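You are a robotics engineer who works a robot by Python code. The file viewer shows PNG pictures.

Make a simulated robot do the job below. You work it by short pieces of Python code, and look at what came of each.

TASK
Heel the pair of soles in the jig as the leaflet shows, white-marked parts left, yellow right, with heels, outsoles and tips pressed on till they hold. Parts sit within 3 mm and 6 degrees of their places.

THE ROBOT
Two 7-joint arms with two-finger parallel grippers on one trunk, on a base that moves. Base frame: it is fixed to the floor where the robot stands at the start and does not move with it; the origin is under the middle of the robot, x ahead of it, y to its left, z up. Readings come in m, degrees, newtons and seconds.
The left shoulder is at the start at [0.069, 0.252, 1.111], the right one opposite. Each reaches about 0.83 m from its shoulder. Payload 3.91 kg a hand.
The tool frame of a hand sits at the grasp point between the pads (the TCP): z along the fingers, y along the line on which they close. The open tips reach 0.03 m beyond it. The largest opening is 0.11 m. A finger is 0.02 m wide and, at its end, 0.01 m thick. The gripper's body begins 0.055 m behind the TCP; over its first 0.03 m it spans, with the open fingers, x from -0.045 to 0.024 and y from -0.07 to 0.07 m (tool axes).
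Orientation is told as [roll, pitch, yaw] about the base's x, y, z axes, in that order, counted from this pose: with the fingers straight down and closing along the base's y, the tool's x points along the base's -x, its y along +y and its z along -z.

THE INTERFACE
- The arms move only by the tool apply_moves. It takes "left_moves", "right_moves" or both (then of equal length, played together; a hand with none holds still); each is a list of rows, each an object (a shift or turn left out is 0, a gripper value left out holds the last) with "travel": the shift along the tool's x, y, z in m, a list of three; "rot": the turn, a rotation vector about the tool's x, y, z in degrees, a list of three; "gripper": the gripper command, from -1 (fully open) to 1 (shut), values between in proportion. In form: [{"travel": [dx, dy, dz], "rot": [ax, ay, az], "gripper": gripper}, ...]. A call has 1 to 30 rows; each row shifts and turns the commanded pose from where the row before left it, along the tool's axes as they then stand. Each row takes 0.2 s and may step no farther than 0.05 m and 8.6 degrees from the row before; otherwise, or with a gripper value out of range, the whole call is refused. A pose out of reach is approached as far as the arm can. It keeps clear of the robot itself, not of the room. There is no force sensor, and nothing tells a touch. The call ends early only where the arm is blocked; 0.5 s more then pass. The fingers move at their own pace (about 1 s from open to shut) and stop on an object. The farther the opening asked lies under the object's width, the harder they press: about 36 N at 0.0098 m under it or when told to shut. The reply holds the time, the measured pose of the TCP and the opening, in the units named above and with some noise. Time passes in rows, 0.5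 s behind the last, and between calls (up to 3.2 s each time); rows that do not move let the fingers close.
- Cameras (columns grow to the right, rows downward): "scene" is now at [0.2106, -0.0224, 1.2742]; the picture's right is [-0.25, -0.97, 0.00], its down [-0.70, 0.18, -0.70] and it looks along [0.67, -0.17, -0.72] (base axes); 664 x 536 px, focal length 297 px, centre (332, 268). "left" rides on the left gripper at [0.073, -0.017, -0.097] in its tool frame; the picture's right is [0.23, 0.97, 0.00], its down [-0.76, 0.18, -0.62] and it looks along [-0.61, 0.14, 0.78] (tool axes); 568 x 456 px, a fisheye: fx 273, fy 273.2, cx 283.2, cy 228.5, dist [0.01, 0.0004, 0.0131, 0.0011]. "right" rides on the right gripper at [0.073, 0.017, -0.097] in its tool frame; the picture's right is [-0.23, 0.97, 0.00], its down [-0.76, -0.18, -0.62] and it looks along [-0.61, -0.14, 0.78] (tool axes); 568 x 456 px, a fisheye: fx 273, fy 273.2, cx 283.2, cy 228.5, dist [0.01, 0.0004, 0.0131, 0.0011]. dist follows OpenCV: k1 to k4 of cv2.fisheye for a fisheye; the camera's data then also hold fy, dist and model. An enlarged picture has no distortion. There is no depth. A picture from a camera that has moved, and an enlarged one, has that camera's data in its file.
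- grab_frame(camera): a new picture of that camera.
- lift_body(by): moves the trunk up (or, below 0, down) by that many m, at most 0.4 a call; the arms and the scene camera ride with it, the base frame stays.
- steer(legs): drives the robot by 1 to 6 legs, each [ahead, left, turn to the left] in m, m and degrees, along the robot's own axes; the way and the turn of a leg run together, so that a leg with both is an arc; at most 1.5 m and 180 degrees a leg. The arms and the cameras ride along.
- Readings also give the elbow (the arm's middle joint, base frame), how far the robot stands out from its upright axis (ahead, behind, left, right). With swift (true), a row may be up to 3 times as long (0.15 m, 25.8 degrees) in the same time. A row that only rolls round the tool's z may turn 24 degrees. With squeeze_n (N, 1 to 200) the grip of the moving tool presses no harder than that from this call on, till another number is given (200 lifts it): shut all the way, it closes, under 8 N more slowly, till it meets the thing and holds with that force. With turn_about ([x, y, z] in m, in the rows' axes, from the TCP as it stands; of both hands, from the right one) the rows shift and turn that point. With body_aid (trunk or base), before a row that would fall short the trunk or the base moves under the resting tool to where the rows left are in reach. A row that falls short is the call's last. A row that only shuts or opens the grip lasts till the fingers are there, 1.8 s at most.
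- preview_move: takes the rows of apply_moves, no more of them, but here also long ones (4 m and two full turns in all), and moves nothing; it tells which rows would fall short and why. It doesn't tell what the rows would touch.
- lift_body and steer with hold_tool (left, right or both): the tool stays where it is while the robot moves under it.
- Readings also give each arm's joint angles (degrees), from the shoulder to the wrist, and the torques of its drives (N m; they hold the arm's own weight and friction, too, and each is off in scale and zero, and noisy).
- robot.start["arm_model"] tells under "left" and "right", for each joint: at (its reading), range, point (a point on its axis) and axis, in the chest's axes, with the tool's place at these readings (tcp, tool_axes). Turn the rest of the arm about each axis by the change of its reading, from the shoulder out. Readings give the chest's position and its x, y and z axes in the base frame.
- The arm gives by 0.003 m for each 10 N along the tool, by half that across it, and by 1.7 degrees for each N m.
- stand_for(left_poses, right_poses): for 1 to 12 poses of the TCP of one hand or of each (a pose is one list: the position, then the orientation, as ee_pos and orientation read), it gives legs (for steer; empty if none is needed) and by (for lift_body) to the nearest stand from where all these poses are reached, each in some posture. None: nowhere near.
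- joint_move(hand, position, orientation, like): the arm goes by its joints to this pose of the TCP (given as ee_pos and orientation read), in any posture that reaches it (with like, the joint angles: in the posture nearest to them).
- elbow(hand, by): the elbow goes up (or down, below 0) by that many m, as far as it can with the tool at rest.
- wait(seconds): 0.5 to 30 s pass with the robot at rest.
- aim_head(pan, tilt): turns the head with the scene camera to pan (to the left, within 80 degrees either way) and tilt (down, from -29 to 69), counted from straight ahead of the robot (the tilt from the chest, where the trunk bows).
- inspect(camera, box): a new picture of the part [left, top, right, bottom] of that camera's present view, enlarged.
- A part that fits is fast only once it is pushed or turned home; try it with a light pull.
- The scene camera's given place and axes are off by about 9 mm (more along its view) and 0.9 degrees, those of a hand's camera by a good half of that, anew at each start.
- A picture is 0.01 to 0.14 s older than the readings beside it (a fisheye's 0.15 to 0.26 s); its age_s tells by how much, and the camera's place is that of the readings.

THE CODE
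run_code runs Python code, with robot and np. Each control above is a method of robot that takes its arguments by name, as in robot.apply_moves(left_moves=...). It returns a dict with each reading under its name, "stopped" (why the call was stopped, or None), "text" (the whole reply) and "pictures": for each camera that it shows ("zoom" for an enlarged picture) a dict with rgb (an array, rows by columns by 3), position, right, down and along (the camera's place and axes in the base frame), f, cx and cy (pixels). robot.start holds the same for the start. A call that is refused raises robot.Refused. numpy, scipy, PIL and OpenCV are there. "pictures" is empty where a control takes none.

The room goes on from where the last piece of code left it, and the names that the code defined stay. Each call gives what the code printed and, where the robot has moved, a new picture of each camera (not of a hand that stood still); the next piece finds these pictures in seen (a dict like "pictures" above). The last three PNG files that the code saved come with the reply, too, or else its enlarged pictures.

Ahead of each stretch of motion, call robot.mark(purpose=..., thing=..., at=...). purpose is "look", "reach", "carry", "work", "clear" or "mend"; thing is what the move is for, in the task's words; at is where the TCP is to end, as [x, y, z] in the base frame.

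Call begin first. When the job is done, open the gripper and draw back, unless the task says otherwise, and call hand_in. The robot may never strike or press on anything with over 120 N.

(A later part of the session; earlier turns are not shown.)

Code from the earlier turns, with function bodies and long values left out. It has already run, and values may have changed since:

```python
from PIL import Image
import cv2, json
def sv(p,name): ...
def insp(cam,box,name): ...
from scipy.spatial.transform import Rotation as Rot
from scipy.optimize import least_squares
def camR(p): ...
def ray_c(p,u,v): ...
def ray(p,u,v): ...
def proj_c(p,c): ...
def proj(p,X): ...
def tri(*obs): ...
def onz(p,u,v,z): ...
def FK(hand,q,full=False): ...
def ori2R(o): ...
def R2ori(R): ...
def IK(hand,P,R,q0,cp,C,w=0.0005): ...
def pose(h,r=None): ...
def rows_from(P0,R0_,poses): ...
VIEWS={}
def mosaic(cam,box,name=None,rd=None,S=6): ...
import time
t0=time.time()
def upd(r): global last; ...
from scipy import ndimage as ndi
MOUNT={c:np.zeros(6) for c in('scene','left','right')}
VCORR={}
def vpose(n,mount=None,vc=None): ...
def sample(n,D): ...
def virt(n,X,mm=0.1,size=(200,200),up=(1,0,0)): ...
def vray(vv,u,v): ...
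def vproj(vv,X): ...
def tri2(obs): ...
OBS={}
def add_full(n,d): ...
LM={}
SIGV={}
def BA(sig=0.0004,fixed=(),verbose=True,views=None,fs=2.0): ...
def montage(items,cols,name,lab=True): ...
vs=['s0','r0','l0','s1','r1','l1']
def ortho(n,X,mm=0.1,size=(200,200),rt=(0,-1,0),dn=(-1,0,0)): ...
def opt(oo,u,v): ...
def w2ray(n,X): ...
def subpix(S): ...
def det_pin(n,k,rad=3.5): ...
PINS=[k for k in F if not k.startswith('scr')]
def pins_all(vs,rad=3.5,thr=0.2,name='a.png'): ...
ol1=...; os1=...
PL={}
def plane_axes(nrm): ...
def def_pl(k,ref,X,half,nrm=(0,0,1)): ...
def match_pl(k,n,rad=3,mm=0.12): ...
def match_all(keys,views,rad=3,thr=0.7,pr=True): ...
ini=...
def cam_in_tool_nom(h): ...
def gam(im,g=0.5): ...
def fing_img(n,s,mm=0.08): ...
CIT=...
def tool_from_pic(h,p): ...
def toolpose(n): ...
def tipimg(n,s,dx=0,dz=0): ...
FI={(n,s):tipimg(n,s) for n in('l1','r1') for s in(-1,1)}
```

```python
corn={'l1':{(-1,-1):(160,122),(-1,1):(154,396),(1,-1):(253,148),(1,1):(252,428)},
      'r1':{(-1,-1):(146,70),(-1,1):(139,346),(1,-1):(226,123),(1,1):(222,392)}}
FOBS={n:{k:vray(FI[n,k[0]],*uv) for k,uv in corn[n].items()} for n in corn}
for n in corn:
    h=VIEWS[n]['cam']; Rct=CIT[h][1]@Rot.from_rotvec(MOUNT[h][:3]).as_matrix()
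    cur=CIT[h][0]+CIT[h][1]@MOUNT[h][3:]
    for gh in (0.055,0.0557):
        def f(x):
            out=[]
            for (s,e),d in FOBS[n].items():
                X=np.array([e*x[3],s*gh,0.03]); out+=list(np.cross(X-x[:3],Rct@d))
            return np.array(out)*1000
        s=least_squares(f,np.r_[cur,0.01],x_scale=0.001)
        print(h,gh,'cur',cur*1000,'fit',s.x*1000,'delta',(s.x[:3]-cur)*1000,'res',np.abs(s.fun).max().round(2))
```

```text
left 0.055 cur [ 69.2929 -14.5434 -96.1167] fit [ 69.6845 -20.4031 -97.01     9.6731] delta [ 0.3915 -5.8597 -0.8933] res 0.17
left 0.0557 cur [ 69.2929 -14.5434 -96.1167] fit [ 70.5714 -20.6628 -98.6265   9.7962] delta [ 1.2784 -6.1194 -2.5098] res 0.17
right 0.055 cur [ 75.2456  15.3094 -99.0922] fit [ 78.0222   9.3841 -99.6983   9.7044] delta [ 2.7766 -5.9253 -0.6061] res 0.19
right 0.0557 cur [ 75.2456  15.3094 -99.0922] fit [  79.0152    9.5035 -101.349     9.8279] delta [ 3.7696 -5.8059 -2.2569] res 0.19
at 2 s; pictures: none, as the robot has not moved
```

```python
FP=np.array([0.0098,0.0003])
FGAP={'l1':0.11,'r1':0.11}
def BA(sig=0.0005,verbose=True,views=None,fs=2.0,show=None):
    global FP
    keys=[k for k in OBS if (views is None or k[1] in views) and k[1] in VIEWS]
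    cnt={}
    for k,n in keys: cnt[k]=cnt.get(k,0)+1
    keys=[k for k in keys if cnt[k[0]]>=2]
    lms=sorted({k for k,n in keys}); vs=sorted({n for k,n in keys}); cams=['scene','left','right']
    for k in lms:
        if k not in LM: LM[k]=tri2([(n,OBS[kk,n]) for kk,n in keys if kk==k])[0]
    x0=np.r_[np.concatenate([MOUNT[c] for c in cams]),np.concatenate([VCORR.get(n,np.zeros(6)) for n in vs]),np.concatenate([LM[k] for k in lms]),FP,np.zeros(3)]
    li=np.array([lms.index(k) for k,n in keys]); vi=np.array([vs.index(n) for k,n in keys]); Dc=np.array([OBS[k] for k in keys])
    e1=np.cross(Dc,[0,1,0.]);e1/=np.linalg.norm(e1,axis=1)[:,None];e2=np.cross(Dc,e1)
    nv=len(vs)
    for n in vs: vpose(n)
    R0s=np.array([VIEWS[n]['R0'] for n in vs]);O0=np.array([VIEWS[n]['full']['position'] for n in vs]);ci=np.array([cams.index(VIEWS[n]['cam']) for n in vs])
    st0=np.array([n in('s0','l0','r0') for n in vs])*1.0
    SG=np.array([np.repeat(SIGV.get(n,(0.0010,0.0005)),3) for n in vs])
    fo=[(cams.index(VIEWS[n]['cam']),s,e,FGAP[n],d) for n in FOBS for (s,e),d in FOBS[n].items()]
    fci=np.array([f[0] for f in fo]);fs_=np.array([f[1] for f in fo]);fe=np.array([f[2] for f in fo]);fg=np.array([f[3] for f in fo]);fd=np.array([f[4] for f in fo])
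    CP=np.array([np.zeros(3),CIT['left'][0],CIT['right'][0]]);CR=np.array([np.eye(3),CIT['left'][1],CIT['right'][1]])
    def res(x,raw=False):
        M=x[:18].reshape(3,6);Vc=x[18:18+6*nv].reshape(nv,6);X=x[18+6*nv:-5].reshape(-1,3);b0=x[-3:];fp=x[-5:-3]
        RM=Rot.from_rotvec(M[:,:3]).as_matrix()
        O=O0+np.einsum('nij,nj->ni',R0s,M[ci,3:])+Vc[:,3:];RR=Rot.from_rotvec(Vc[:,:3]).as_matrix()@R0s@RM[ci]
        c=np.einsum('nji,nj->ni',RR[vi],X[li]-O[vi]);L=np.linalg.norm(c,axis=1);c=c/L[:,None]
        r=np.c_[(c*e1).sum(1),(c*e2).sum(1)]
        oc=CP+np.einsum('nij,nj->ni',CR,M[:,3:]);Rc=CR@RM
        Xf=np.c_[fe*fp[0],fs_*(fg/2+fp[1]),np.full(len(fe),0.03)]
        rf=np.cross(Xf-oc[fci],np.einsum('nij,nj->ni',Rc[fci],fd))
        if raw: return r*L[:,None]*1000,rf*1000
        s=np.hypot(sig,0.00010/L)
        r=r/s[:,None]; nr=np.linalg.norm(r,axis=1); r=r*(np.sqrt(2*(np.sqrt(1+(nr/fs)**2)-1))*fs/np.maximum(nr,1e-9))[:,None]
        c_=Vc.copy(); c_[:,2]-=st0*b0[2]; c_[:,3]-=st0*(b0[0]-b0[2]*O0[:,1]); c_[:,4]-=st0*(b0[1]+b0[2]*O0[:,0])
        return np.r_[r.ravel(),M[0,:3]/0.012,M[0,3:]/0.008,M[1:,:3].ravel()/0.007,M[1:,3:].ravel()/0.004,b0/[0.002,0.002,0.003],(c_/SG).ravel(),rf.ravel()/0.00015,(fp-[0.0098,0.0003])/[0.0003,0.0004]]
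    s=least_squares(res,x0,x_scale=0.001,method='lm')
    x=s.x; FP=x[-5:-3].copy()
    for i,c in enumerate(cams): MOUNT[c]=x[6*i:6*i+6].copy()
    for i,n in enumerate(vs): VCORR[n]=x[18+6*i:24+6*i].copy()
    for i,k in enumerate(lms): LM[k]=x[18+6*nv+3*i:21+6*nv+3*i].copy()
    r,rf=res(x,True); r=np.linalg.norm(r,axis=1)
    cov=np.linalg.inv(s.jac.T@s.jac); sd=np.sqrt(np.diag(cov))
    if verbose:
        print('cost',round(s.cost,1),'n',len(keys),'rms mm',np.sqrt((r**2).mean()).round(3),'b0',x[-3:],'FP',FP*1000,'fres',np.abs(rf).max().round(2))
        for i,c in enumerate(cams): print(c,np.degrees(MOUNT[c][:3]).round(2),(MOUNT[c][3:]*1000).round(2),'sd',(sd[6*i+3:6*i+6]*1000).round(1))
        for i,n in enumerate(vs):
            if show is None or n in show: print(' ',n,np.degrees(VCORR[n][:3]).round(3),(VCORR[n][3:]*1000).round(2),'rms',np.sqrt((r[vi==i]**2).mean()).round(2),(vi==i).sum())
        print('worst',[(keys[i],round(float(r[i]),2)) for i in np.argsort(-r)[:5]])
    return dict(zip(keys,r))
OBS.pop(('Rh_l','l0'),None)
rr=BA()
for k in LM: print(k,LM[k])
```

```text
cost 22.0 n 153 rms mm 0.091 b0 [ 0.0007 -0.0007 -0.0005] FP [9.723  0.1627] fres 0.16
scene [-0.42  0.19  0.27] [ 9.92  6.11 -0.97] sd [0.7 0.8 1. ]
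left [ 0.12 -0.44 -0.03] [-3.61  2.07  1.03] sd [0.3 0.4 1. ]
right [-0.04  0.05  0.33] [-8.11 -0.95 -4.52] sd [0.4 0.3 1. ]
  l0 [ 0.014  0.055 -0.038] [ 0.58 -0.93 -0.44] rms 0.08 13
  l1 [-0.006 -0.029 -0.016] [-0.42  0.11  0.14] rms 0.08 28
  r0 [-0.019 -0.022 -0.045] [ 1.35 -1.01 -0.27] rms 0.09 25
  r1 [ 0.035 -0.006  0.01 ] [-0.1   0.29  0.59] rms 0.12 29
  s0 [ 0.009  0.009 -0.025] [ 0.21 -0.42  0.48] rms 0.09 28
  s1 [-0.008 -0.006 -0.004] [ 0.47 -0.36 -0.49] rms 0.08 30
worst [(('Lh_r', 'r1'), 0.36), (('Lf_l', 's1'), 0.25), (('sp1', 'r1'), 0.21), (('iR', 'l0'), 0.21), (('Lh_r', 'r0'), 0.19)]
Lf_l [ 0.7313 -0.0554  0.9068]
Lf_r [ 0.7331 -0.1237  0.9068]
Lh_l [ 0.5612 -0.0704  0.8564]
Lh_r [ 0.563  -0.123   0.8566]
Lheel [ 0.5288 -0.0979  0.8506]
Lm_l [ 0.6611 -0.0595  0.9026]
Lm_r [ 0.664  -0.1323  0.9026]
Ltoe [ 0.7644 -0.0874  0.9036]
Rf_l [ 0.7347 -0.1676  0.9067]
Rf_r [ 0.738  -0.236   0.9065]
Rh_l [ 0.5652 -0.1807  0.8563]
Rh_r [ 0.5671 -0.2334  0.8562]
Rheel [ 0.5327 -0.2083  0.8505]
Rm_l [ 0.6653 -0.1641  0.9024]
Rm_r [ 0.6676 -0.2369  0.9024]
Rtoe [ 0.7685 -0.2016  0.9036]
scrFL [ 0.7715 -0.0324  0.8277]
scrFR [ 0.777  -0.2444  0.8279]
scrNL [ 0.5129 -0.0436  0.8277]
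scrNR [ 0.5211 -0.254   0.8263]
labL [ 0.5139 -0.0987  0.8287]
labR [ 0.5182 -0.2091  0.8285]
iR [0.6859 0.1527 0.8346]
iL [0.6899 0.0489 0.8342]
oR [ 0.6789 -0.3439  0.8367]
oL [ 0.6829 -0.4481  0.8365]
oR37 [ 0.6127 -0.3466  0.8318]
oL37 [ 0.6168 -0.4507  0.8319]
oRmm [ 0.5955 -0.3472  0.8255]
oLmm [ 0.5996 -0.4511  0.8256]
tR [ 0.839  -0.3628  0.85  ]
tL [ 0.8413 -0.4231  0.8498]
sp1 [0.8972 0.1708 0.8152]
sp2 [0.6627 0.2404 0.814 ]
sp3 [ 0.4969 -0.4059  0.8161]
at 2 s; pictures: none, as the robot has not moved
```

```python
import matplotlib; matplotlib.use('Agg'); import matplotlib.pyplot as plt
def Rz(a): return Rot.from_euler('z',a,degrees=True).as_matrix()
def Ry(a): return Rot.from_euler('y',a,degrees=True).as_matrix()
def Rx(a): return Rot.from_euler('x',a,degrees=True).as_matrix()
def jigframe():
    d=sum(LM['L'+a]-LM['R'+b] for a,b in [('heel','heel'),('toe','toe'),('h_l','h_r'),('m_l','m_r'),('f_l','f_r')])
    yaw=np.degrees(np.arctan2(-d[0],d[1])); return yaw
JY=jigframe(); RJ=Rz(JY); print(JY)
def lastO(s):
    o=(LM[s+'h_l']+LM[s+'h_r'])/2; 
    v=RJ.T@(o-LM[s+'heel']); return np.r_[(LM[s+'heel']+RJ@[0,v[1]*2/3,0])[:2],0.0]
for s in 'LR':
    print(s,lastO(s))
    for k in PINS:
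        if k[0]==s: print('  ',k,(RJ.T@(LM[k]-lastO(s))*1000).round(1))
def wsample(n,Pw):
    o,R=vpose(n); return sample(n,(Pw-o)@R)
def sweep(O,Rf,us,yr,zr,views,step=0.0002,sat=0.03):
    ys=np.arange(yr[0],yr[1],step);zs=np.arange(zr[0],zr[1],step*2); out=[]
    for u in us:
        Y,Z=np.meshgrid(ys,zs); Pw=np.dstack([np.full_like(Y,u),Y,Z])@Rf.T+O
        S=0
        for n in views:
            im=np.log(wsample(n,Pw).astype(np.float32)+15)
            g=np.linalg.norm(ndi.gaussian_filter1d(im,1.2,axis=1,order=1),axis=2)
            mx=ndi.maximum_filter1d(g,9,axis=1)
            S=S+(g/(mx+1e-6))**2*np.tanh(mx/sat)
        out.append(S)
    return ys,zs,out
def edges(O,Rf,us,zr,views,ymax=0.045,ymin=0.008,sat=0.03):
    ys,zs,out=sweep(O,Rf,us,(-ymax,ymax),zr,views,sat=sat); E=[]
    for u,S in zip(us,out):
        a=S[:,ys>ymin];b=S[:,ys<-ymin]
        sc=ndi.gaussian_filter1d(a.max(1)+b.max(1),1); j=np.argmax(sc)
        E.append([u,ys[ys>ymin][a[j].argmax()],ys[ys<-ymin][b[j].argmax()],zs[j],sc[j]])
    return np.array(E)
t0=time.time()
EL={s:edges(lastO(s),RJ,np.arange(0.010,0.232,0.005),(0.83,0.90),['s0','r0','s1','r1','l1'],ymax=0.04) for s in 'LR'}
print(time.time()-t0)
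fig,ax=plt.subplots(2,1,figsize=(11,9))
for s,sg in(('L',1),('R',-1)):
    E=EL[s]*1000; ax[0].plot(E[:,0],sg*E[:,1],'.-',E[:,0],sg*E[:,2],'.-'); ax[1].plot(E[:,0],E[:,3],'.-')
    for k in PINS:
        if k[0]==s: p=RJ.T@(LM[k]-lastO(s))*1000; ax[0].plot(p[0],sg*p[1],'ko'); ax[1].plot(p[0],p[2],'ko')
for a in ax: a.set_aspect('equal');a.grid()
plt.tight_layout();plt.savefig('a.png');plt.close()
```

```text
Traceback (most recent call last):
  File "code23", line 2, in <module>
    import matplotlib; matplotlib.use('Agg'); import matplotlib.pyplot as plt
    ^^^^^^^^^^^^^^^^^
ModuleNotFoundError: No module named 'matplotlib'
at 2 s; pictures: none, as the robot has not moved
```

```python
def Rz(a): return Rot.from_euler('z',a,degrees=True).as_matrix()
def Ry(a): return Rot.from_euler('y',a,degrees=True).as_matrix()
def Rx(a): return Rot.from_euler('x',a,degrees=True).as_matrix()
COL=[(220,0,0),(0,0,220),(0,150,0),(200,120,0),(150,0,150),(0,150,150),(0,0,0)]
def plot(curves,xr,yr,sc=4,grid=10):
    W=int((xr[1]-xr[0])*sc);H=int((yr[1]-yr[0])*sc); im=np.full((H,W,3),255,np.uint8)
    for x in np.arange(np.ceil(xr[0]/grid)*grid,xr[1],grid):
        u=int((x-xr[0])*sc); cv2.line(im,(u,0),(u,H),(220,220,220),1)
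        if x%(2*grid)==0: cv2.putText(im,f'{x:.0f}',(u+1,H-3),0,0.35,(0,0,0),1)
    for y in np.arange(np.ceil(yr[0]/grid)*grid,yr[1],grid):
        v=int((yr[1]-y)*sc); cv2.line(im,(0,v),(W,v),(220,220,220),1); cv2.putText(im,f'{y:.0f}',(1,v-1),0,0.35,(0,0,0),1)
    for x,y,c,style in curves:
        p=np.c_[(np.array(x)-xr[0])*sc,(yr[1]-np.array(y))*sc]; pi=np.round(p*8).astype(np.int32)
        if '-' in style: cv2.polylines(im,[pi],False,COL[c],1,cv2.LINE_AA,3)
        for q in pi:
            if '.' in style: cv2.circle(im,tuple(map(int,q)),16,COL[c],-1,cv2.LINE_AA,3)
            if 'o' in style: cv2.circle(im,tuple(map(int,q)),int(3*sc*8),COL[c],1,cv2.LINE_AA,3)
    return im
def jigframe():
    d=sum(LM['L'+a]-LM['R'+b] for a,b in [('heel','heel'),('toe','toe'),('h_l','h_r'),('m_l','m_r'),('f_l','f_r')])
    yaw=np.degrees(np.arctan2(-d[0],d[1])); return yaw
JY=jigframe(); RJ=Rz(JY); print(JY)
def lastO(s):
    o=(LM[s+'h_l']+LM[s+'h_r'])/2; 
    v=RJ.T@(o-LM[s+'heel']); return np.r_[(LM[s+'heel']+RJ@[0,v[1]*2/3,0])[:2],0.0]
for s in 'LR':
    print(s,lastO(s))
    for k in PINS:
        if k[0]==s: print('  ',k,(RJ.T@(LM[k]-lastO(s))*1000).round(1))
def wsample(n,Pw):
    o,R=vpose(n); return sample(n,(Pw-o)@R)
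def sweep(O,Rf,us,yr,zr,views,step=0.0002,sat=0.03):
    ys=np.arange(yr[0],yr[1],step);zs=np.arange(zr[0],zr[1],step*2); out=[]
    for u in us:
        Y,Z=np.meshgrid(ys,zs); Pw=np.dstack([np.full_like(Y,u),Y,Z])@Rf.T+O
        S=0
        for n in views:
            im=np.log(wsample(n,Pw).astype(np.float32)+15)
            g=np.linalg.norm(ndi.gaussian_filter1d(im,1.2,axis=1,order=1),axis=2)
            mx=ndi.maximum_filter1d(g,9,axis=1)
            S=S+(g/(mx+1e-6))**2*np.tanh(mx/sat)
        out.append(S)
    return ys,zs,out
def edges(O,Rf,us,zr,views,ymax=0.045,ymin=0.008,sat=0.03):
    ys,zs,out=sweep(O,Rf,us,(-ymax,ymax),zr,views,sat=sat); E=[]
    for u,S in zip(us,out):
        a=S[:,ys>ymin];b=S[:,ys<-ymin]
        sc=ndi.gaussian_filter1d(a.max(1)+b.max(1),1); j=np.argmax(sc)
        E.append([u,ys[ys>ymin][a[j].argmax()],ys[ys<-ymin][b[j].argmax()],zs[j],sc[j]])
    return np.array(E)
t0=time.time()
EL={s:edges(lastO(s),RJ,np.arange(0.010,0.232,0.005),(0.83,0.90),['s0','r0','s1','r1','l1'],ymax=0.04) for s in 'LR'}
print(time.time()-t0)
c1=[];c2=[]
for i,(s,sg) in enumerate((('L',1),('R',-1))):
    E=EL[s]*1000; c1+=[(E[:,0],sg*E[:,1],i,'.-'),(E[:,0],sg*E[:,2],i,'.-')]; c2+=[(E[:,0],E[:,3],i,'.-')]
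    p=np.array([RJ.T@(LM[k]-lastO(s))*1000 for k in PINS if k[0]==s]); c1.append((p[:,0],sg*p[:,1],i,'o')); c2.append((p[:,0],p[:,2],i,'.'))
Image.fromarray(np.vstack([plot(c1,(-10,250),(-50,50)),plot(c2,(-10,250),(820,915))])).save('a.png')
```

```text
2.0846807190976864
L [ 0.5288 -0.0979  0.    ]
   Lheel [ -0.   -0.  850.6]
   Lh_l [ 33.4  26.3 856.4]
   Lh_r [ 33.3 -26.3 856.6]
   Lm_l [133.6  33.6 902.6]
   Lm_r [133.9 -39.3 902.6]
   Lf_l [203.9  35.1 906.8]
   Lf_r [203.3 -33.2 906.8]
   Ltoe [235.9   2.  903.6]
R [ 0.5327 -0.2083  0.    ]
   Rheel [  0.   -0.  850.5]
   Rh_l [ 33.5  26.4 856.3]
   Rh_r [ 33.5 -26.4 856.2]
   Rm_l [134.2  39.3 902.4]
   Rm_r [133.8 -33.6 902.4]
   Rf_l [203.4  33.3 906.7]
   Rf_r [204.2 -35.2 906.5]
   Rtoe [236.   -2.  903.6]
20.8201584815979
at 2 s; pictures: a.png
```

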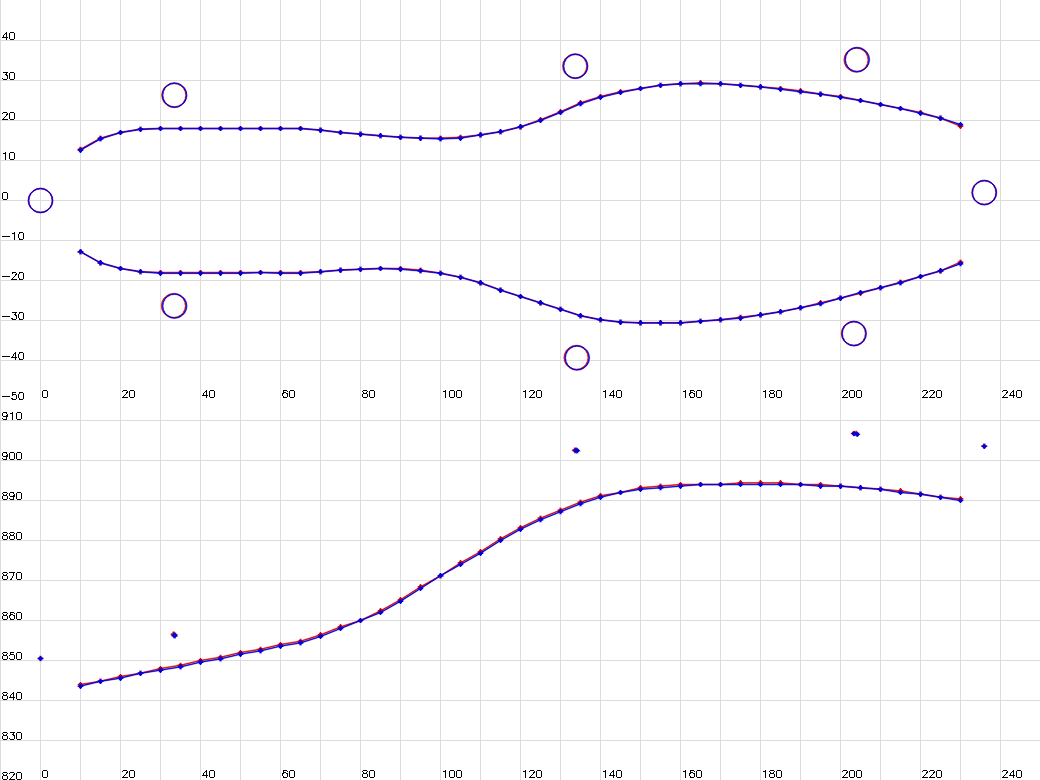

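```python
IO={'L':np.array([0.505,0.042,0]),'R':np.array([0.50,0.146,0])}
EI={'L':edges(IO['L'],RJ,np.arange(0.008,0.236,0.004),(0.812,0.85),['l0','s1','r1','l1'],ymax=0.045,sat=0.06),
    'R':edges(IO['R'],RJ,np.arange(0.008,0.236,0.004),(0.812,0.85),['l0','s0','r0','l1'],ymax=0.045,sat=0.06)}
c1=[];c2=[]
for i,(s,sg) in enumerate((('L',1),('R',-1))):
    E=EI[s]*1000; c1+=[(E[:,0],sg*E[:,1],i,'.-'),(E[:,0],sg*E[:,2],i,'.-')]; c2+=[(E[:,0],E[:,3],i,'.-')]
    p=RJ.T@(LM['i'+s]-IO[s])*1000; c1.append(([p[0]],[sg*p[1]],i,'.')); c2.append(([p[0]],[p[2]],i,'.'))
Image.fromarray(np.vstack([plot(c1,(-10,250),(-50,50)),plot(c2,(-10,250),(805,860))])).save('a.png')
its=[]
for s in 'LR':
    for n in ['l0','s0','r0','l1','s1','r1']:
        its.append((virt(n,IO[s]+[0.022,0,0.822],0.22,(220,260))['rgb'],s+n))
montage(its,6,'b.png')
```

```text
at 2 s; pictures: a.png, b.png
```

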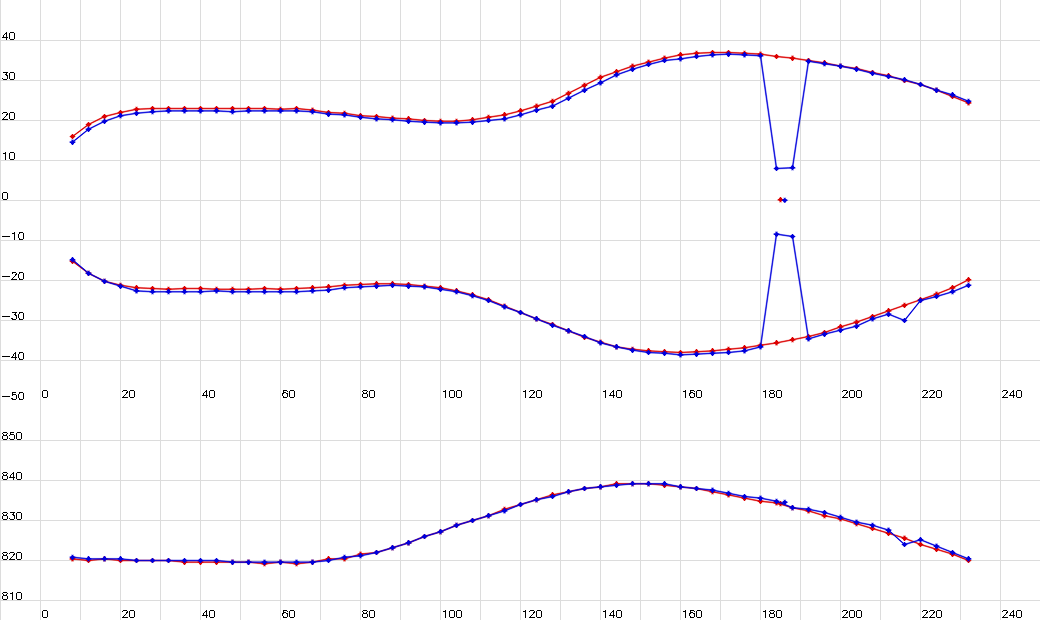

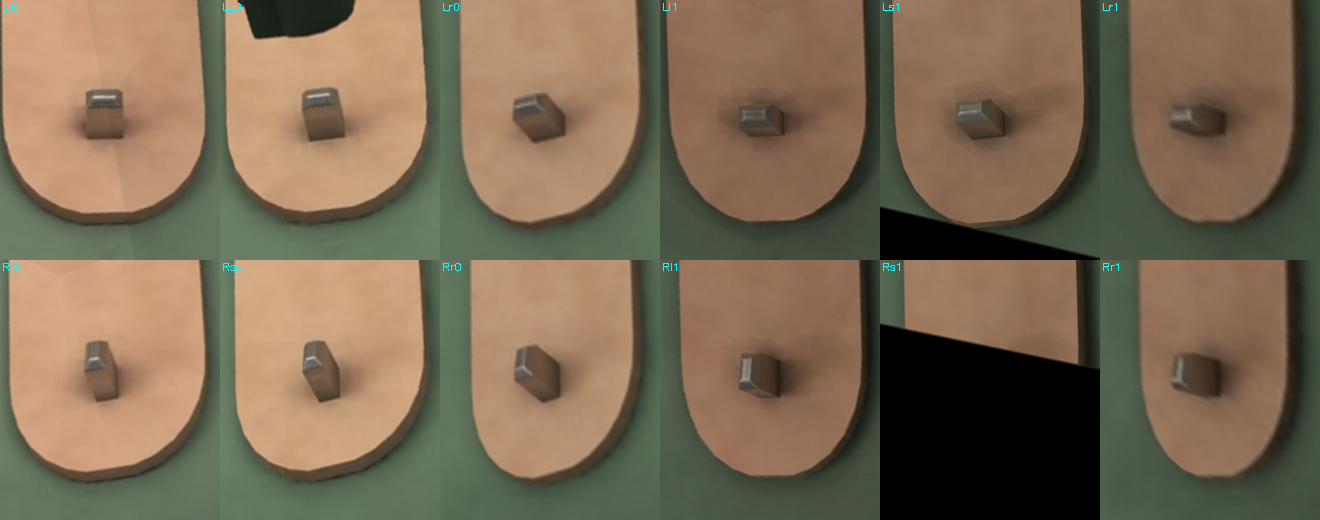

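```python
def xsec(O,Rf,y,xr,zr,views,sat=0.05,step=0.0001,img=False):
    xs=np.arange(xr[0],xr[1],step);zs=np.arange(zr[0],zr[1],step); X,Z=np.meshgrid(xs,zs); S=0; ims=[]
    for n in views:
        acc=0
        for dy in(-0.001,0,0.001):
            acc=acc+wsample(n,np.dstack([X,np.full_like(X,y+dy),Z])@Rf.T+O).astype(np.float32)/3
        im=np.log(acc+15)
        g=np.linalg.norm(ndi.gaussian_filter1d(im,2,axis=1,order=1),axis=2)*2
        mx=ndi.maximum_filter1d(g,15,axis=1); s=(g/(mx+1e-6))**2*np.tanh(mx/sat); S=S+s
    u,v,sc,ok=subpix(S)
    return np.array([xs[0]+u*step,y,zs[0]+v*step]),sc,(S[::-1]/len(views)*255).astype(np.uint8)
its=[];END={}
for s in 'LR':
    for nm,O,xr,zr,vw in [('ih',IO[s],(-0.008,0.012),(0.81,0.83),['l0','s0','r0','l1','r1']),('it',IO[s],(0.222,0.242),(0.81,0.83),['s0','s1','l1','r1','r0']),
                          ('lh',lastO(s),(-0.002,0.018),(0.832,0.852),['s0','r0','l1','r1','s1']),('lt',lastO(s),(0.222,0.242),(0.88,0.90),['s0','r0','l1','r1','s1'])]:
        p,sc,im=xsec(O,RJ,0.0 if nm[0]=='i' else 0.004,xr,zr,vw); END[s+nm]=p; print(s,nm,p*1000,sc); its.append((np.dstack([im]*3),s+nm))
montage(its,4,'a.png')
TV={}
its=[]
for s,c in(('L',[0.5268,0.0432,0.828]),('R',[0.5228,0.1468,0.828])):
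    for n in ['l0','s0','l1','r1']:
        TV[s,n]=virt(n,c,0.08,(300,300)); its.append((gam(TV[s,n]['rgb'],0.7),s+n))
montage(its,4,'b.png')
```

```text
L ih [  2.0007   0.     820.7247] 4.929921
L it [235.2941   0.     818.5855] 2.9692943
L lh [  3.689    4.     842.7886] 4.9743557
L lt [231.9448   4.     890.1475] 4.2389383
R ih [  3.1919   0.     820.8869] 4.922391
R it [236.2805   0.     819.0022] 3.9815023
R lh [  3.8051   4.     842.7194] 4.997686
R lt [232.4308   4.     889.7317] 3.6640477
Traceback (most recent call last):
  File "code26", line 18, in <module>
    montage(its,4,'a.png')
    ~~~~~~~^^^^^^^^^^^^^^^
  File "code15", line 109, in montage
    M[i//cols*h:(i//cols+1)*h,i%cols*w:(i%cols+1)*w]=im
    ~^^^^^^^^^^^^^^^^^^^^^^^^^^^^^^^^^^^^^^^^^^^^^^^
ValueError: could not broadcast input array from shape (201,200,3) into shape (200,200,3)
at 2 s; pictures: none, as the robot has not moved
```

```python
def montage(items,cols,name,lab=True):
    h=max(i[0].shape[0] for i in items);w=max(i[0].shape[1] for i in items); rows=int(np.ceil(len(items)/cols)); M=np.zeros((rows*h,cols*w,3),np.uint8)
    for i,(im,t) in enumerate(items):
        im=np.ascontiguousarray(im).copy()
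        if lab: cv2.putText(im,t,(2,10),cv2.FONT_HERSHEY_SIMPLEX,0.35,(0,255,255),1)
        M[i//cols*h:i//cols*h+im.shape[0],i%cols*w:i%cols*w+im.shape[1]]=im
    Image.fromarray(M).save(name)
TV={}
its=[]
for s,c in(('L',[0.5268,0.0432,0.828]),('R',[0.5228,0.1468,0.828])):
    for n in ['l0','s0','l1','r1']:
        TV[s,n]=virt(n,c,0.08,(300,300)); its.append((gam(TV[s,n]['rgb'],0.7),s+n))
montage(its,4,'b.png')
# fit insole profile to last profile
ELm=(EL['L']+EL['R']*[1,-1,-1,1,1][0:5]*1)/2
uL=EL['L'][:,0]; zL=(EL['L'][:,3]+EL['R'][:,3])/2
from scipy.interpolate import UnivariateSpline
zlast=UnivariateSpline(uL,zL,s=len(uL)*0.00013**2)
E=EI['L']; ok=E[:,0]<0.23
def fitp(x,E=E):
    th=x[0]; p=np.c_[E[:,0]-END['Lih'][0],np.zeros(len(E)),E[:,3]-END['Lih'][2]]@Ry(-th).T+[x[1],0,0.8428+0.004]
    return p
def f(x):
    p=fitp(x); sl=zlast(p[:,0],1)
    return ((p[:,2]+x[2]-zlast(p[:,0]))-0.004*((1-x[3])+x[3]*np.sqrt(1+sl**2)))[ok]*1000
s=least_squares(f,[12,0.0037,0,0.5],x_scale=[1,.001,.001,1]); print(s.x,np.abs(s.fun).max(),s.fun.std())
d=END['Lit']-END['Lih'];print(np.linalg.norm(d),np.degrees(np.arctan2(d[2],d[0])))
d=END['Rit']-END['Rih'];print(np.linalg.norm(d),np.degrees(np.arctan2(d[2],d[0])))
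d=END['Llt']-END['Llh'];print(np.linalg.norm(d),np.degrees(np.arctan2(d[2],d[0])))
```

```text
[12.0962  0.004   0.0002 -0.5056] 0.3692951987984937 0.18014919975106372
0.23330324553817552 -0.5253463861571622
0.23309620099957912 -0.4632656761489347
0.23311715023183274 11.721505270235058
at 2 s; pictures: b.png
```

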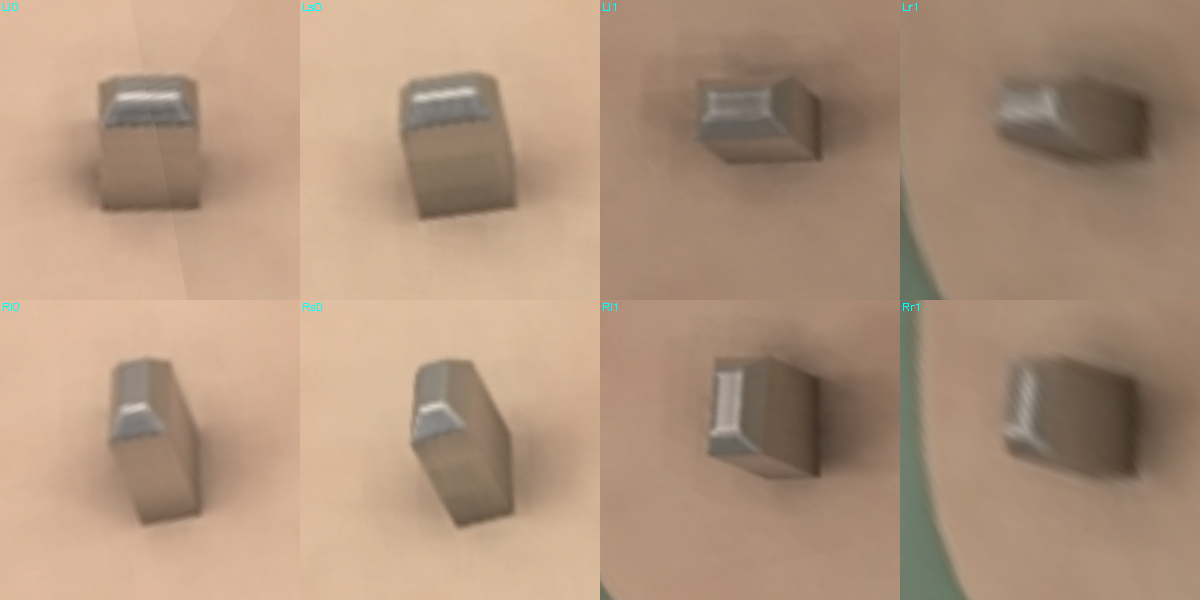

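```python
TP={'L':{'top':[(148,90),(143,89),(140,102),(132,103)],'nrb':[(200,208),(216,205),(222,160),(248,158)],'nrs':[(198,125),(201,119),(190,138),(175,140)],'nlb':[(102,210),(120,217),(125,162)],'nls':[(101,126),(104,130),(98,140)]},
'R':{'top':[(134,85),(134,85),(129,100),(127,98)],'nrb':[(199,214),(212,212),(219,177),(236,178)],'nlb':[(144,224),(159,228),(166,177)],'nrs':[(165,132),(165,133),(160,153)],'nls':[(110,143),(113,143),(108,154)]}}
# part pose: world = Rp @ p + Op, p in seated (last) coordinates with absolute z
PITCH=12.2
POSE={}
IFIT={}
for s in 'LR':
    E=EI[s]; m=(E[:,0]>0.028)&(E[:,0]<0.062); yh=np.mean((E[m,1]+E[m,2])/2)
    Lc=EL[s]; 
    # toe-part centre offset against the last's
    m2=((E[:,0]>0.15)&(E[:,0]<0.18))|((E[:,0]>0.192)&(E[:,0]<0.212))
    p=np.c_[E[:,0]-END[s+'ih'][0],np.zeros(len(E)),E[:,3]-END[s+'ih'][2]]@Ry(-PITCH).T+[0.0037,0,0.8468]
    cl=np.interp(p[:,0],Lc[:,0],(Lc[:,1]+Lc[:,2])/2)
    yt=np.mean(((E[:,1]+E[:,2])/2-cl*1.22)[m2]); dyaw=np.degrees((yt-yh)/(E[m2,0].mean()-0.045))
    print(s,'yh',yh,'yt',yt,'dyaw',dyaw)
    Rp=RJ@Rz(dyaw)@Ry(PITCH); hw=IO[s]+RJ@[END[s+'ih'][0],yh-np.radians(dyaw)*0.043,END[s+'ih'][2]]
    POSE['i'+s]=(hw-Rp@[0.0037,0,0.8468],Rp)
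    Op=POSE['i'+s][0]
    for k,uvs in TP[s].items():
        X,e=tri2([(n,vray(TV[s,n],*uv)) for n,uv in zip(['l0','s0','l1','r1'],uvs)]); print('  ',k,(Rp.T@(X-Op)*1000).round(1),e)
    print('  mark',(Rp.T@(LM['i'+s]-Op)*1000).round(1))
    A=(np.c_[E[:,0],E[:,1],E[:,3]]@RJ.T+IO[s]-Op)@Rp;B=(np.c_[E[:,0],E[:,2],E[:,3]]@RJ.T+IO[s]-Op)@Rp
    IFIT[s]=(A,B)
A,B=IFIT['L']
for a,b in zip(A[::2],B[::2]): print((a*1000).round(1),round(b[1]*1000,1),'w',round((a[1]-b[1])*1000,1),'last',np.interp(a[0],uL,EL['L'][:,1]*1000).round(1),np.interp(a[0],uL,EL['L'][:,2]*1000).round(1),round(float(zlast(a[0]))*1000,1))
```

```text
L yh 0.0004249999999997264 yt 0.0003751377643788302 dyaw -0.02150982357276283
   top [ 24.8  -0.1 861.6] [0.12, 0.18, 0.08, 0.29]
   nrb [ 22.2  -4.1 850.6] [0.11, 0.13, 0.13, 0.11]
   nrs [ 21.9  -4.1 860.4] [0.25, 0.41, 0.23, 0.15]
   nlb [ 22.1   3.9 850.8] [0.09, 0.18, 0.15]
   nls [ 22.1   3.6 860.4] [0.24, 0.3, 0.08]
  mark [179.7  -0.2 898.6]
R yh 0.00019999999999972514 yt 4.151579738837471e-05 dyaw -0.06836771746775673
   top [ 24.9  -0.2 861.7] [0.32, 0.2, 0.22, 0.4]
   nrb [ 20.6  -2.6 850.3] [0.24, 0.15, 0.09, 0.12]
   nlb [ 20.7   2.2 850.1] [0.11, 0.19, 0.07]
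   nrs [ 20.7  -2.3 860. ] [0.25, 0.18, 0.08]
   nls [ 20.7   2.2 860.2] [0.19, 0.24, 0.05]
  mark [179.5  -0.1 898.8]
[  9.6  15.6 847.7] -15.6 w 31.2 last 12.8 -12.8 843.6
[ 17.4  20.6 849.4] -20.6 w 41.2 last 16.3 -16.3 845.3
[ 25.3  22.4 850.7] -22.2 w 44.6 last 17.8 -17.8 846.9
[ 33.2  22.6 852.4] -22.6 w 45.2 last 18.0 -18.0 848.5
[ 41.1  22.6 853.7] -22.4 w 45.0 last 18.0 -18.0 849.9
[ 48.9  22.6 855.4] -22.6 w 45.2 last 18.0 -18.0 851.3
[ 56.8  22.6 856.7] -22.4 w 45.0 last 18.0 -18.0 852.9
[ 64.6  22.6 858.4] -22.4 w 45.0 last 18.0 -18.0 854.7
[ 72.2  21.6 861.3] -22.0 w 43.6 last 17.3 -17.6 857.1
[ 79.7  20.8 864.1] -21.4 w 42.2 last 16.6 -17.2 860.0
[ 87.2  20.2 867.4] -21.2 w 41.4 last 16.0 -17.0 863.6
[ 94.5  19.6 871.8] -21.8 w 41.4 last 15.6 -17.4 867.7
[101.7  19.4 876.2] -23.0 w 42.4 last 15.7 -18.5 872.1
[109.   20.4 880.3] -25.2 w 45.6 last 16.3 -20.3 876.6
[116.2  22.  884.7] -28.4 w 50.4 last 17.5 -22.8 880.9
[123.5  24.4 888.7] -31.4 w 55.8 last 19.7 -25.1 884.7
[131.   28.4 892. ] -34.6 w 63.0 last 22.6 -27.5 887.9
[138.6  31.8 894.9] -37.0 w 68.8 last 25.5 -29.5 890.4
[146.4  34.2 896.6] -38.0 w 72.2 last 27.4 -30.5 892.3
[154.4  36.  897.5] -38.4 w 74.4 last 28.7 -30.6 893.5
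[162.5  36.6 898. ] -38.0 w 74.6 last 29.3 -30.4 894.0
[170.6  36.4 898.1] -37.2 w 73.6 last 29.2 -29.7 894.2
[178.7  35.6 898.6] -36.0 w 71.6 last 28.5 -28.8 894.2
[186.9  34.6 898.4] -34.4 w 69.0 last 27.8 -27.4 894.0
[195.2  33.2 898.1] -32.0 w 65.2 last 26.6 -25.6 893.8
[203.5  31.6 897.4] -29.4 w 61.0 last 25.3 -23.6 893.3
[211.8  29.6 896.8] -26.6 w 56.2 last 23.6 -21.3 892.6
[220.2  27.2 895.7] -23.8 w 51.0 last 21.9 -18.9 891.6
[228.6  24.  894.7] -20.2 w 44.2 last 19.1 -16.0 890.3
at 2 s; pictures: none, as the robot has not moved
```

```python
TABLE=0.8155
def gcmd(gap): return float(np.clip(1-2*gap/0.11,-1,1))
def smooth_path(P0,R0_,wps,vmax=0.04,wmax=6.5,blend=0.03,nmin=3,ease=(1,1)):
    """wps: list of (P,R). Corners are rounded, the speed eases in and out."""
    Ps=[np.array(P0,float)]+[np.array(w[0],float) for w in wps]; Rs=[R0_]+[w[1] for w in wps]
    seg=[max(np.linalg.norm(Ps[i+1]-Ps[i]),np.degrees(Rot.from_matrix(Rs[i].T@Rs[i+1]).magnitude())*vmax/wmax,1e-6) for i in range(len(wps))]
    S=np.r_[0,np.cumsum(seg)]; L=S[-1]; M=2001; s=np.linspace(0,L,M)
    rv=np.array([Rot.from_matrix(R@Rs[0].T).as_rotvec() for R in Rs]); Y=np.c_[np.array(Ps),rv]
    Yd=np.array([np.interp(s,S,Y[:,j]) for j in range(6)]).T
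    if len(wps)>1 and blend>0:
        k=int(min(blend,0.95*min(seg[0],seg[-1]))/L*M)
        if k>0:
            pad=np.vstack([2*Yd[0]-Yd[k:0:-1],Yd,2*Yd[-1]-Yd[-2:-k-2:-1]]); Yd=ndi.uniform_filter1d(pad,2*k+1,axis=0)[k:-k]
    for N in range(nmin,200):
        t=(np.arange(N)+0.5)/N; na=min(2.5/N,0.5); nb=min(3.0/N,0.5)
        v=np.ones(N)
        if ease[0]: v=np.minimum(v,t/na)
        if ease[1]: v=np.minimum(v,(1-t)/nb)
        d=v/v.sum()*L
        if d.max()<=vmax: break
    ss=np.cumsum(d); out=[]
    for x in ss:
        y=np.array([np.interp(x,s,Yd[:,j]) for j in range(6)]); out.append((y[:3],Rot.from_rotvec(y[3:]).as_matrix()@Rs[0]))
    out[-1]=(Ps[-1],Rs[-1]); return out
CMD={h:tool_from_pic(h,VIEWS[n]['full']) for h,n in(('left','l1'),('right','r1'))}
def perr(h,P,R,tag=''):
    Pc,Rc=CMD[h]; print(tag,'pos',P,'err mm',((P-Pc)*1000).round(2),'deg',np.degrees(Rot.from_matrix(R@Rc.T).as_rotvec()).round(2))
def play(h,poses,grip=None,preview=True,**kw):
    """grip: None, a value, or {row index: value}"""
    if grip is not None and not isinstance(grip,dict): grip={0:grip}
    ps=[(p[0],p[1],(grip or {}).get(i,(grip or {}).get(i-len(poses)))) for i,p in enumerate(poses)]
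    rows=rows_from(*CMD[h],ps); assert len(rows)<=30,len(rows)
    if preview:
        t=robot.preview_move(**{h+'_moves':rows})['text']
        if 'every row is in reach' not in t: print('PREVIEW:',t); return None
    r=upd(robot.apply_moves(**{h+'_moves':rows},**kw)); CMD[h]=(np.array(poses[-1][0]),poses[-1][1])
    print('rows',len(rows),'t',r['time_s'],'stopped',r['stopped'],'gap',r[h+'_finger_gap'],'q',r[h+'_joint angles'],'tau',r[h+'_joint torques'],'chest',r['chest position'])
    perr(h,*pose(h),'read')
    if h in r['pictures']: perr(h,*tool_from_pic(h,r['pictures'][h]),'pic ')
    return r
def go(h,wps,grip=None,vmax=0.04,wmax=6.5,blend=0.03,nmin=3,**kw):
    return play(h,smooth_path(*CMD[h],wps,vmax,wmax,blend,nmin),grip,**kw)
def insole_grasp(s):
    Op,Rp=POSE['i'+s]; sg=1 if s=='L' else -1
    c=Op+Rp@[0.090,-0.001*sg,0.867]; yaw=np.degrees(np.arctan2(Rp[1,0],Rp[0,0]))-3.8*sg
    return np.r_[c[:2],TABLE+0.002+0.03],ori2R([0,0,yaw])
G,RG=insole_grasp('L'); print(G,R2ori(RG))
robot.mark(purpose='reach',thing='white-marked insole',at=[float(x) for x in G])
r=go('left',[(G+[0,0,0.10],RG),(G+[0,0,0.045],RG)],grip=gcmd(0.064))
print(r['text'])
```

```text
[0.5956 0.0447 0.8475] [ 0.      0.     -1.7368]
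rows 9 t 4.5 stopped None gap 0.0636 q [116.9, 41.8, -93.3, 133.8, 85.6, -87.7, 90.1] tau [14.44, 0.46, 7.46, -0.01, -0.21, 0.18, 0.12] chest [0.2946, -0.0996, 1.1198]
read pos [0.5966 0.0438 0.8929] err mm [ 1.02 -0.9   0.4 ] deg [-0.   -0.1  -0.26]
time_s: 4.5
left_ee_pos: [0.5966, 0.0438, 0.8929]
left_orientation: [0.0, -0.1, -2.0]
left_finger_gap: 0.0636
left_joint angles: [116.9, 41.8, -93.3, 133.8, 85.6, -87.7, 90.1]
left_joint torques: [14.44, 0.46, 7.46, -0.01, -0.21, 0.18, 0.12]
left_elbow: [0.5793, 0.3564, 1.0984]
right_ee_pos: [0.6085, -0.3282, 1.1992]
right_orientation: [0.0, 0.0, 0.1]
right_finger_gap: 0.1101
right_joint angles: [16.7, 140.9, 45.0, 111.8, -35.9, 89.0, -132.0]
right_joint torques: [9.21, 4.48, 4.55, -5.66, -0.06, -0.01, -0.02]
right_elbow: [0.3893, -0.544, 1.3686]
left joints allow a turn about the tool's z of: [260.0, -80.0]
trunk travel left (down, up): [-0.375, 0.139]
robot x, y, heading: [0.2454, -0.0971, 0.3]
stands out: [0.419, 0.3, 0.516, 0.524]
chest position: [0.2946, -0.0996, 1.1198]
chest axes: [[0.8742, 0.0014, -0.4856], [-0.0016, 1.0, 0.0], [0.4856, 0.0008, 0.8742]]
head pan, tilt: [-14.5, 45.9]
at 4 s; pictures: scene, left
```

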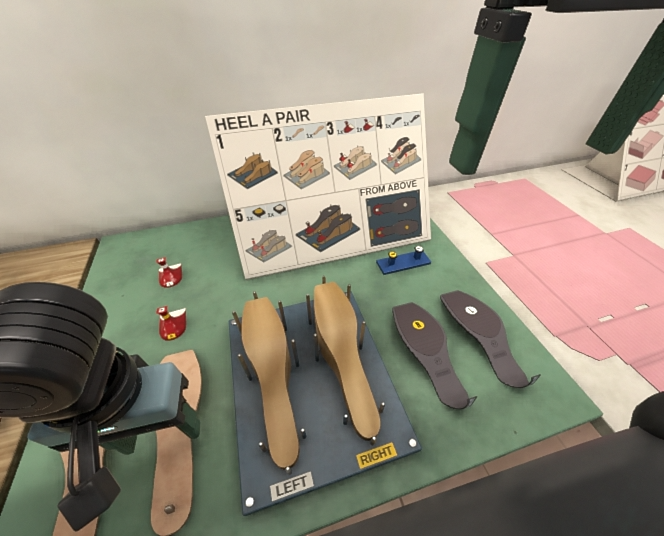

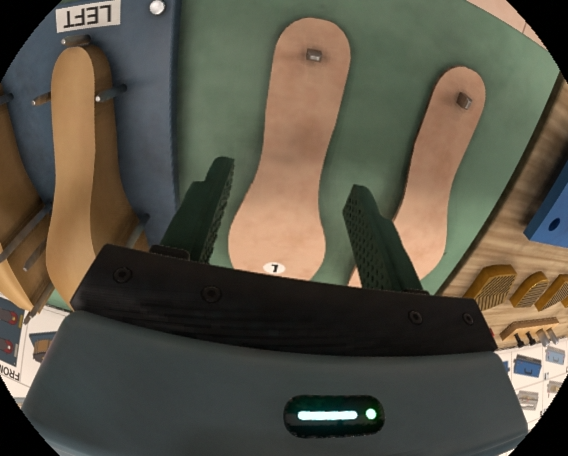

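```python
print(r['pictures'].keys())
mosaic('left',[15,0,490,290],'l2')
for i in range(3):
    p=robot.grab_frame(camera='left')['pictures']['left']; print(p['position'],p['along'])
perr('left',*toolpose('l2'),'pic')
def overlay(vv,pts,col=(255,0,0),closed=False,dots=False):
    uv=vproj(vv,pts); im=vv.setdefault('ov',np.ascontiguousarray(vv['rgb']).copy()); pi=np.round(uv*8).astype(np.int32)
    if dots:
        for q in pi: cv2.circle(im,(int(q[0]),int(q[1])),14,col,1,cv2.LINE_AA,3)
    else: cv2.polylines(im,[pi],closed,col,1,cv2.LINE_AA,3)
    return im
pins_all(['l2'],rad=3,name='a.png')
match_all(['labL','iL'],['l2'],rad=3)
FI2={s:tipimg('l2',s,0.000,0.004) for s in(-1,1)}
its=[]
for s in(-1,1):
    P,R=toolpose('l2'); g=0.064
    FI2[s]['rgb']=gam(FI2[s]['rgb'],0.6)
    its.append((overlay(FI2[s],[P+R@[e*FP[0],s*(g/2+FP[1]),0.03] for e in(-1,1)],dots=True),str(s)))
    print(vproj(FI2[s],[P+R@[e*FP[0],s*(g/2+FP[1]),0.03] for e in(-1,1)]))
montage(its,2,'b.png')
```

```text
dict_keys([])
[0.5238 0.0301 0.991 ] [ 0.6116  0.1212 -0.7819]
[0.5238 0.0301 0.991 ] [ 0.6116  0.1212 -0.7819]
[0.5238 0.0301 0.991 ] [ 0.6116  0.1212 -0.7819]
pic pos [0.5973 0.0446 0.894 ] err mm [ 1.73 -0.12  1.48] deg [-0.02  0.01 -0.21]
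labL  l2:0.96
iL  l2:0.00
[[282.7743 105.1078]
 [282.9597 386.3618]]
[[286.8546 101.1796]
 [287.2616 387.066 ]]
at 4 s; pictures: a.png, b.png
```

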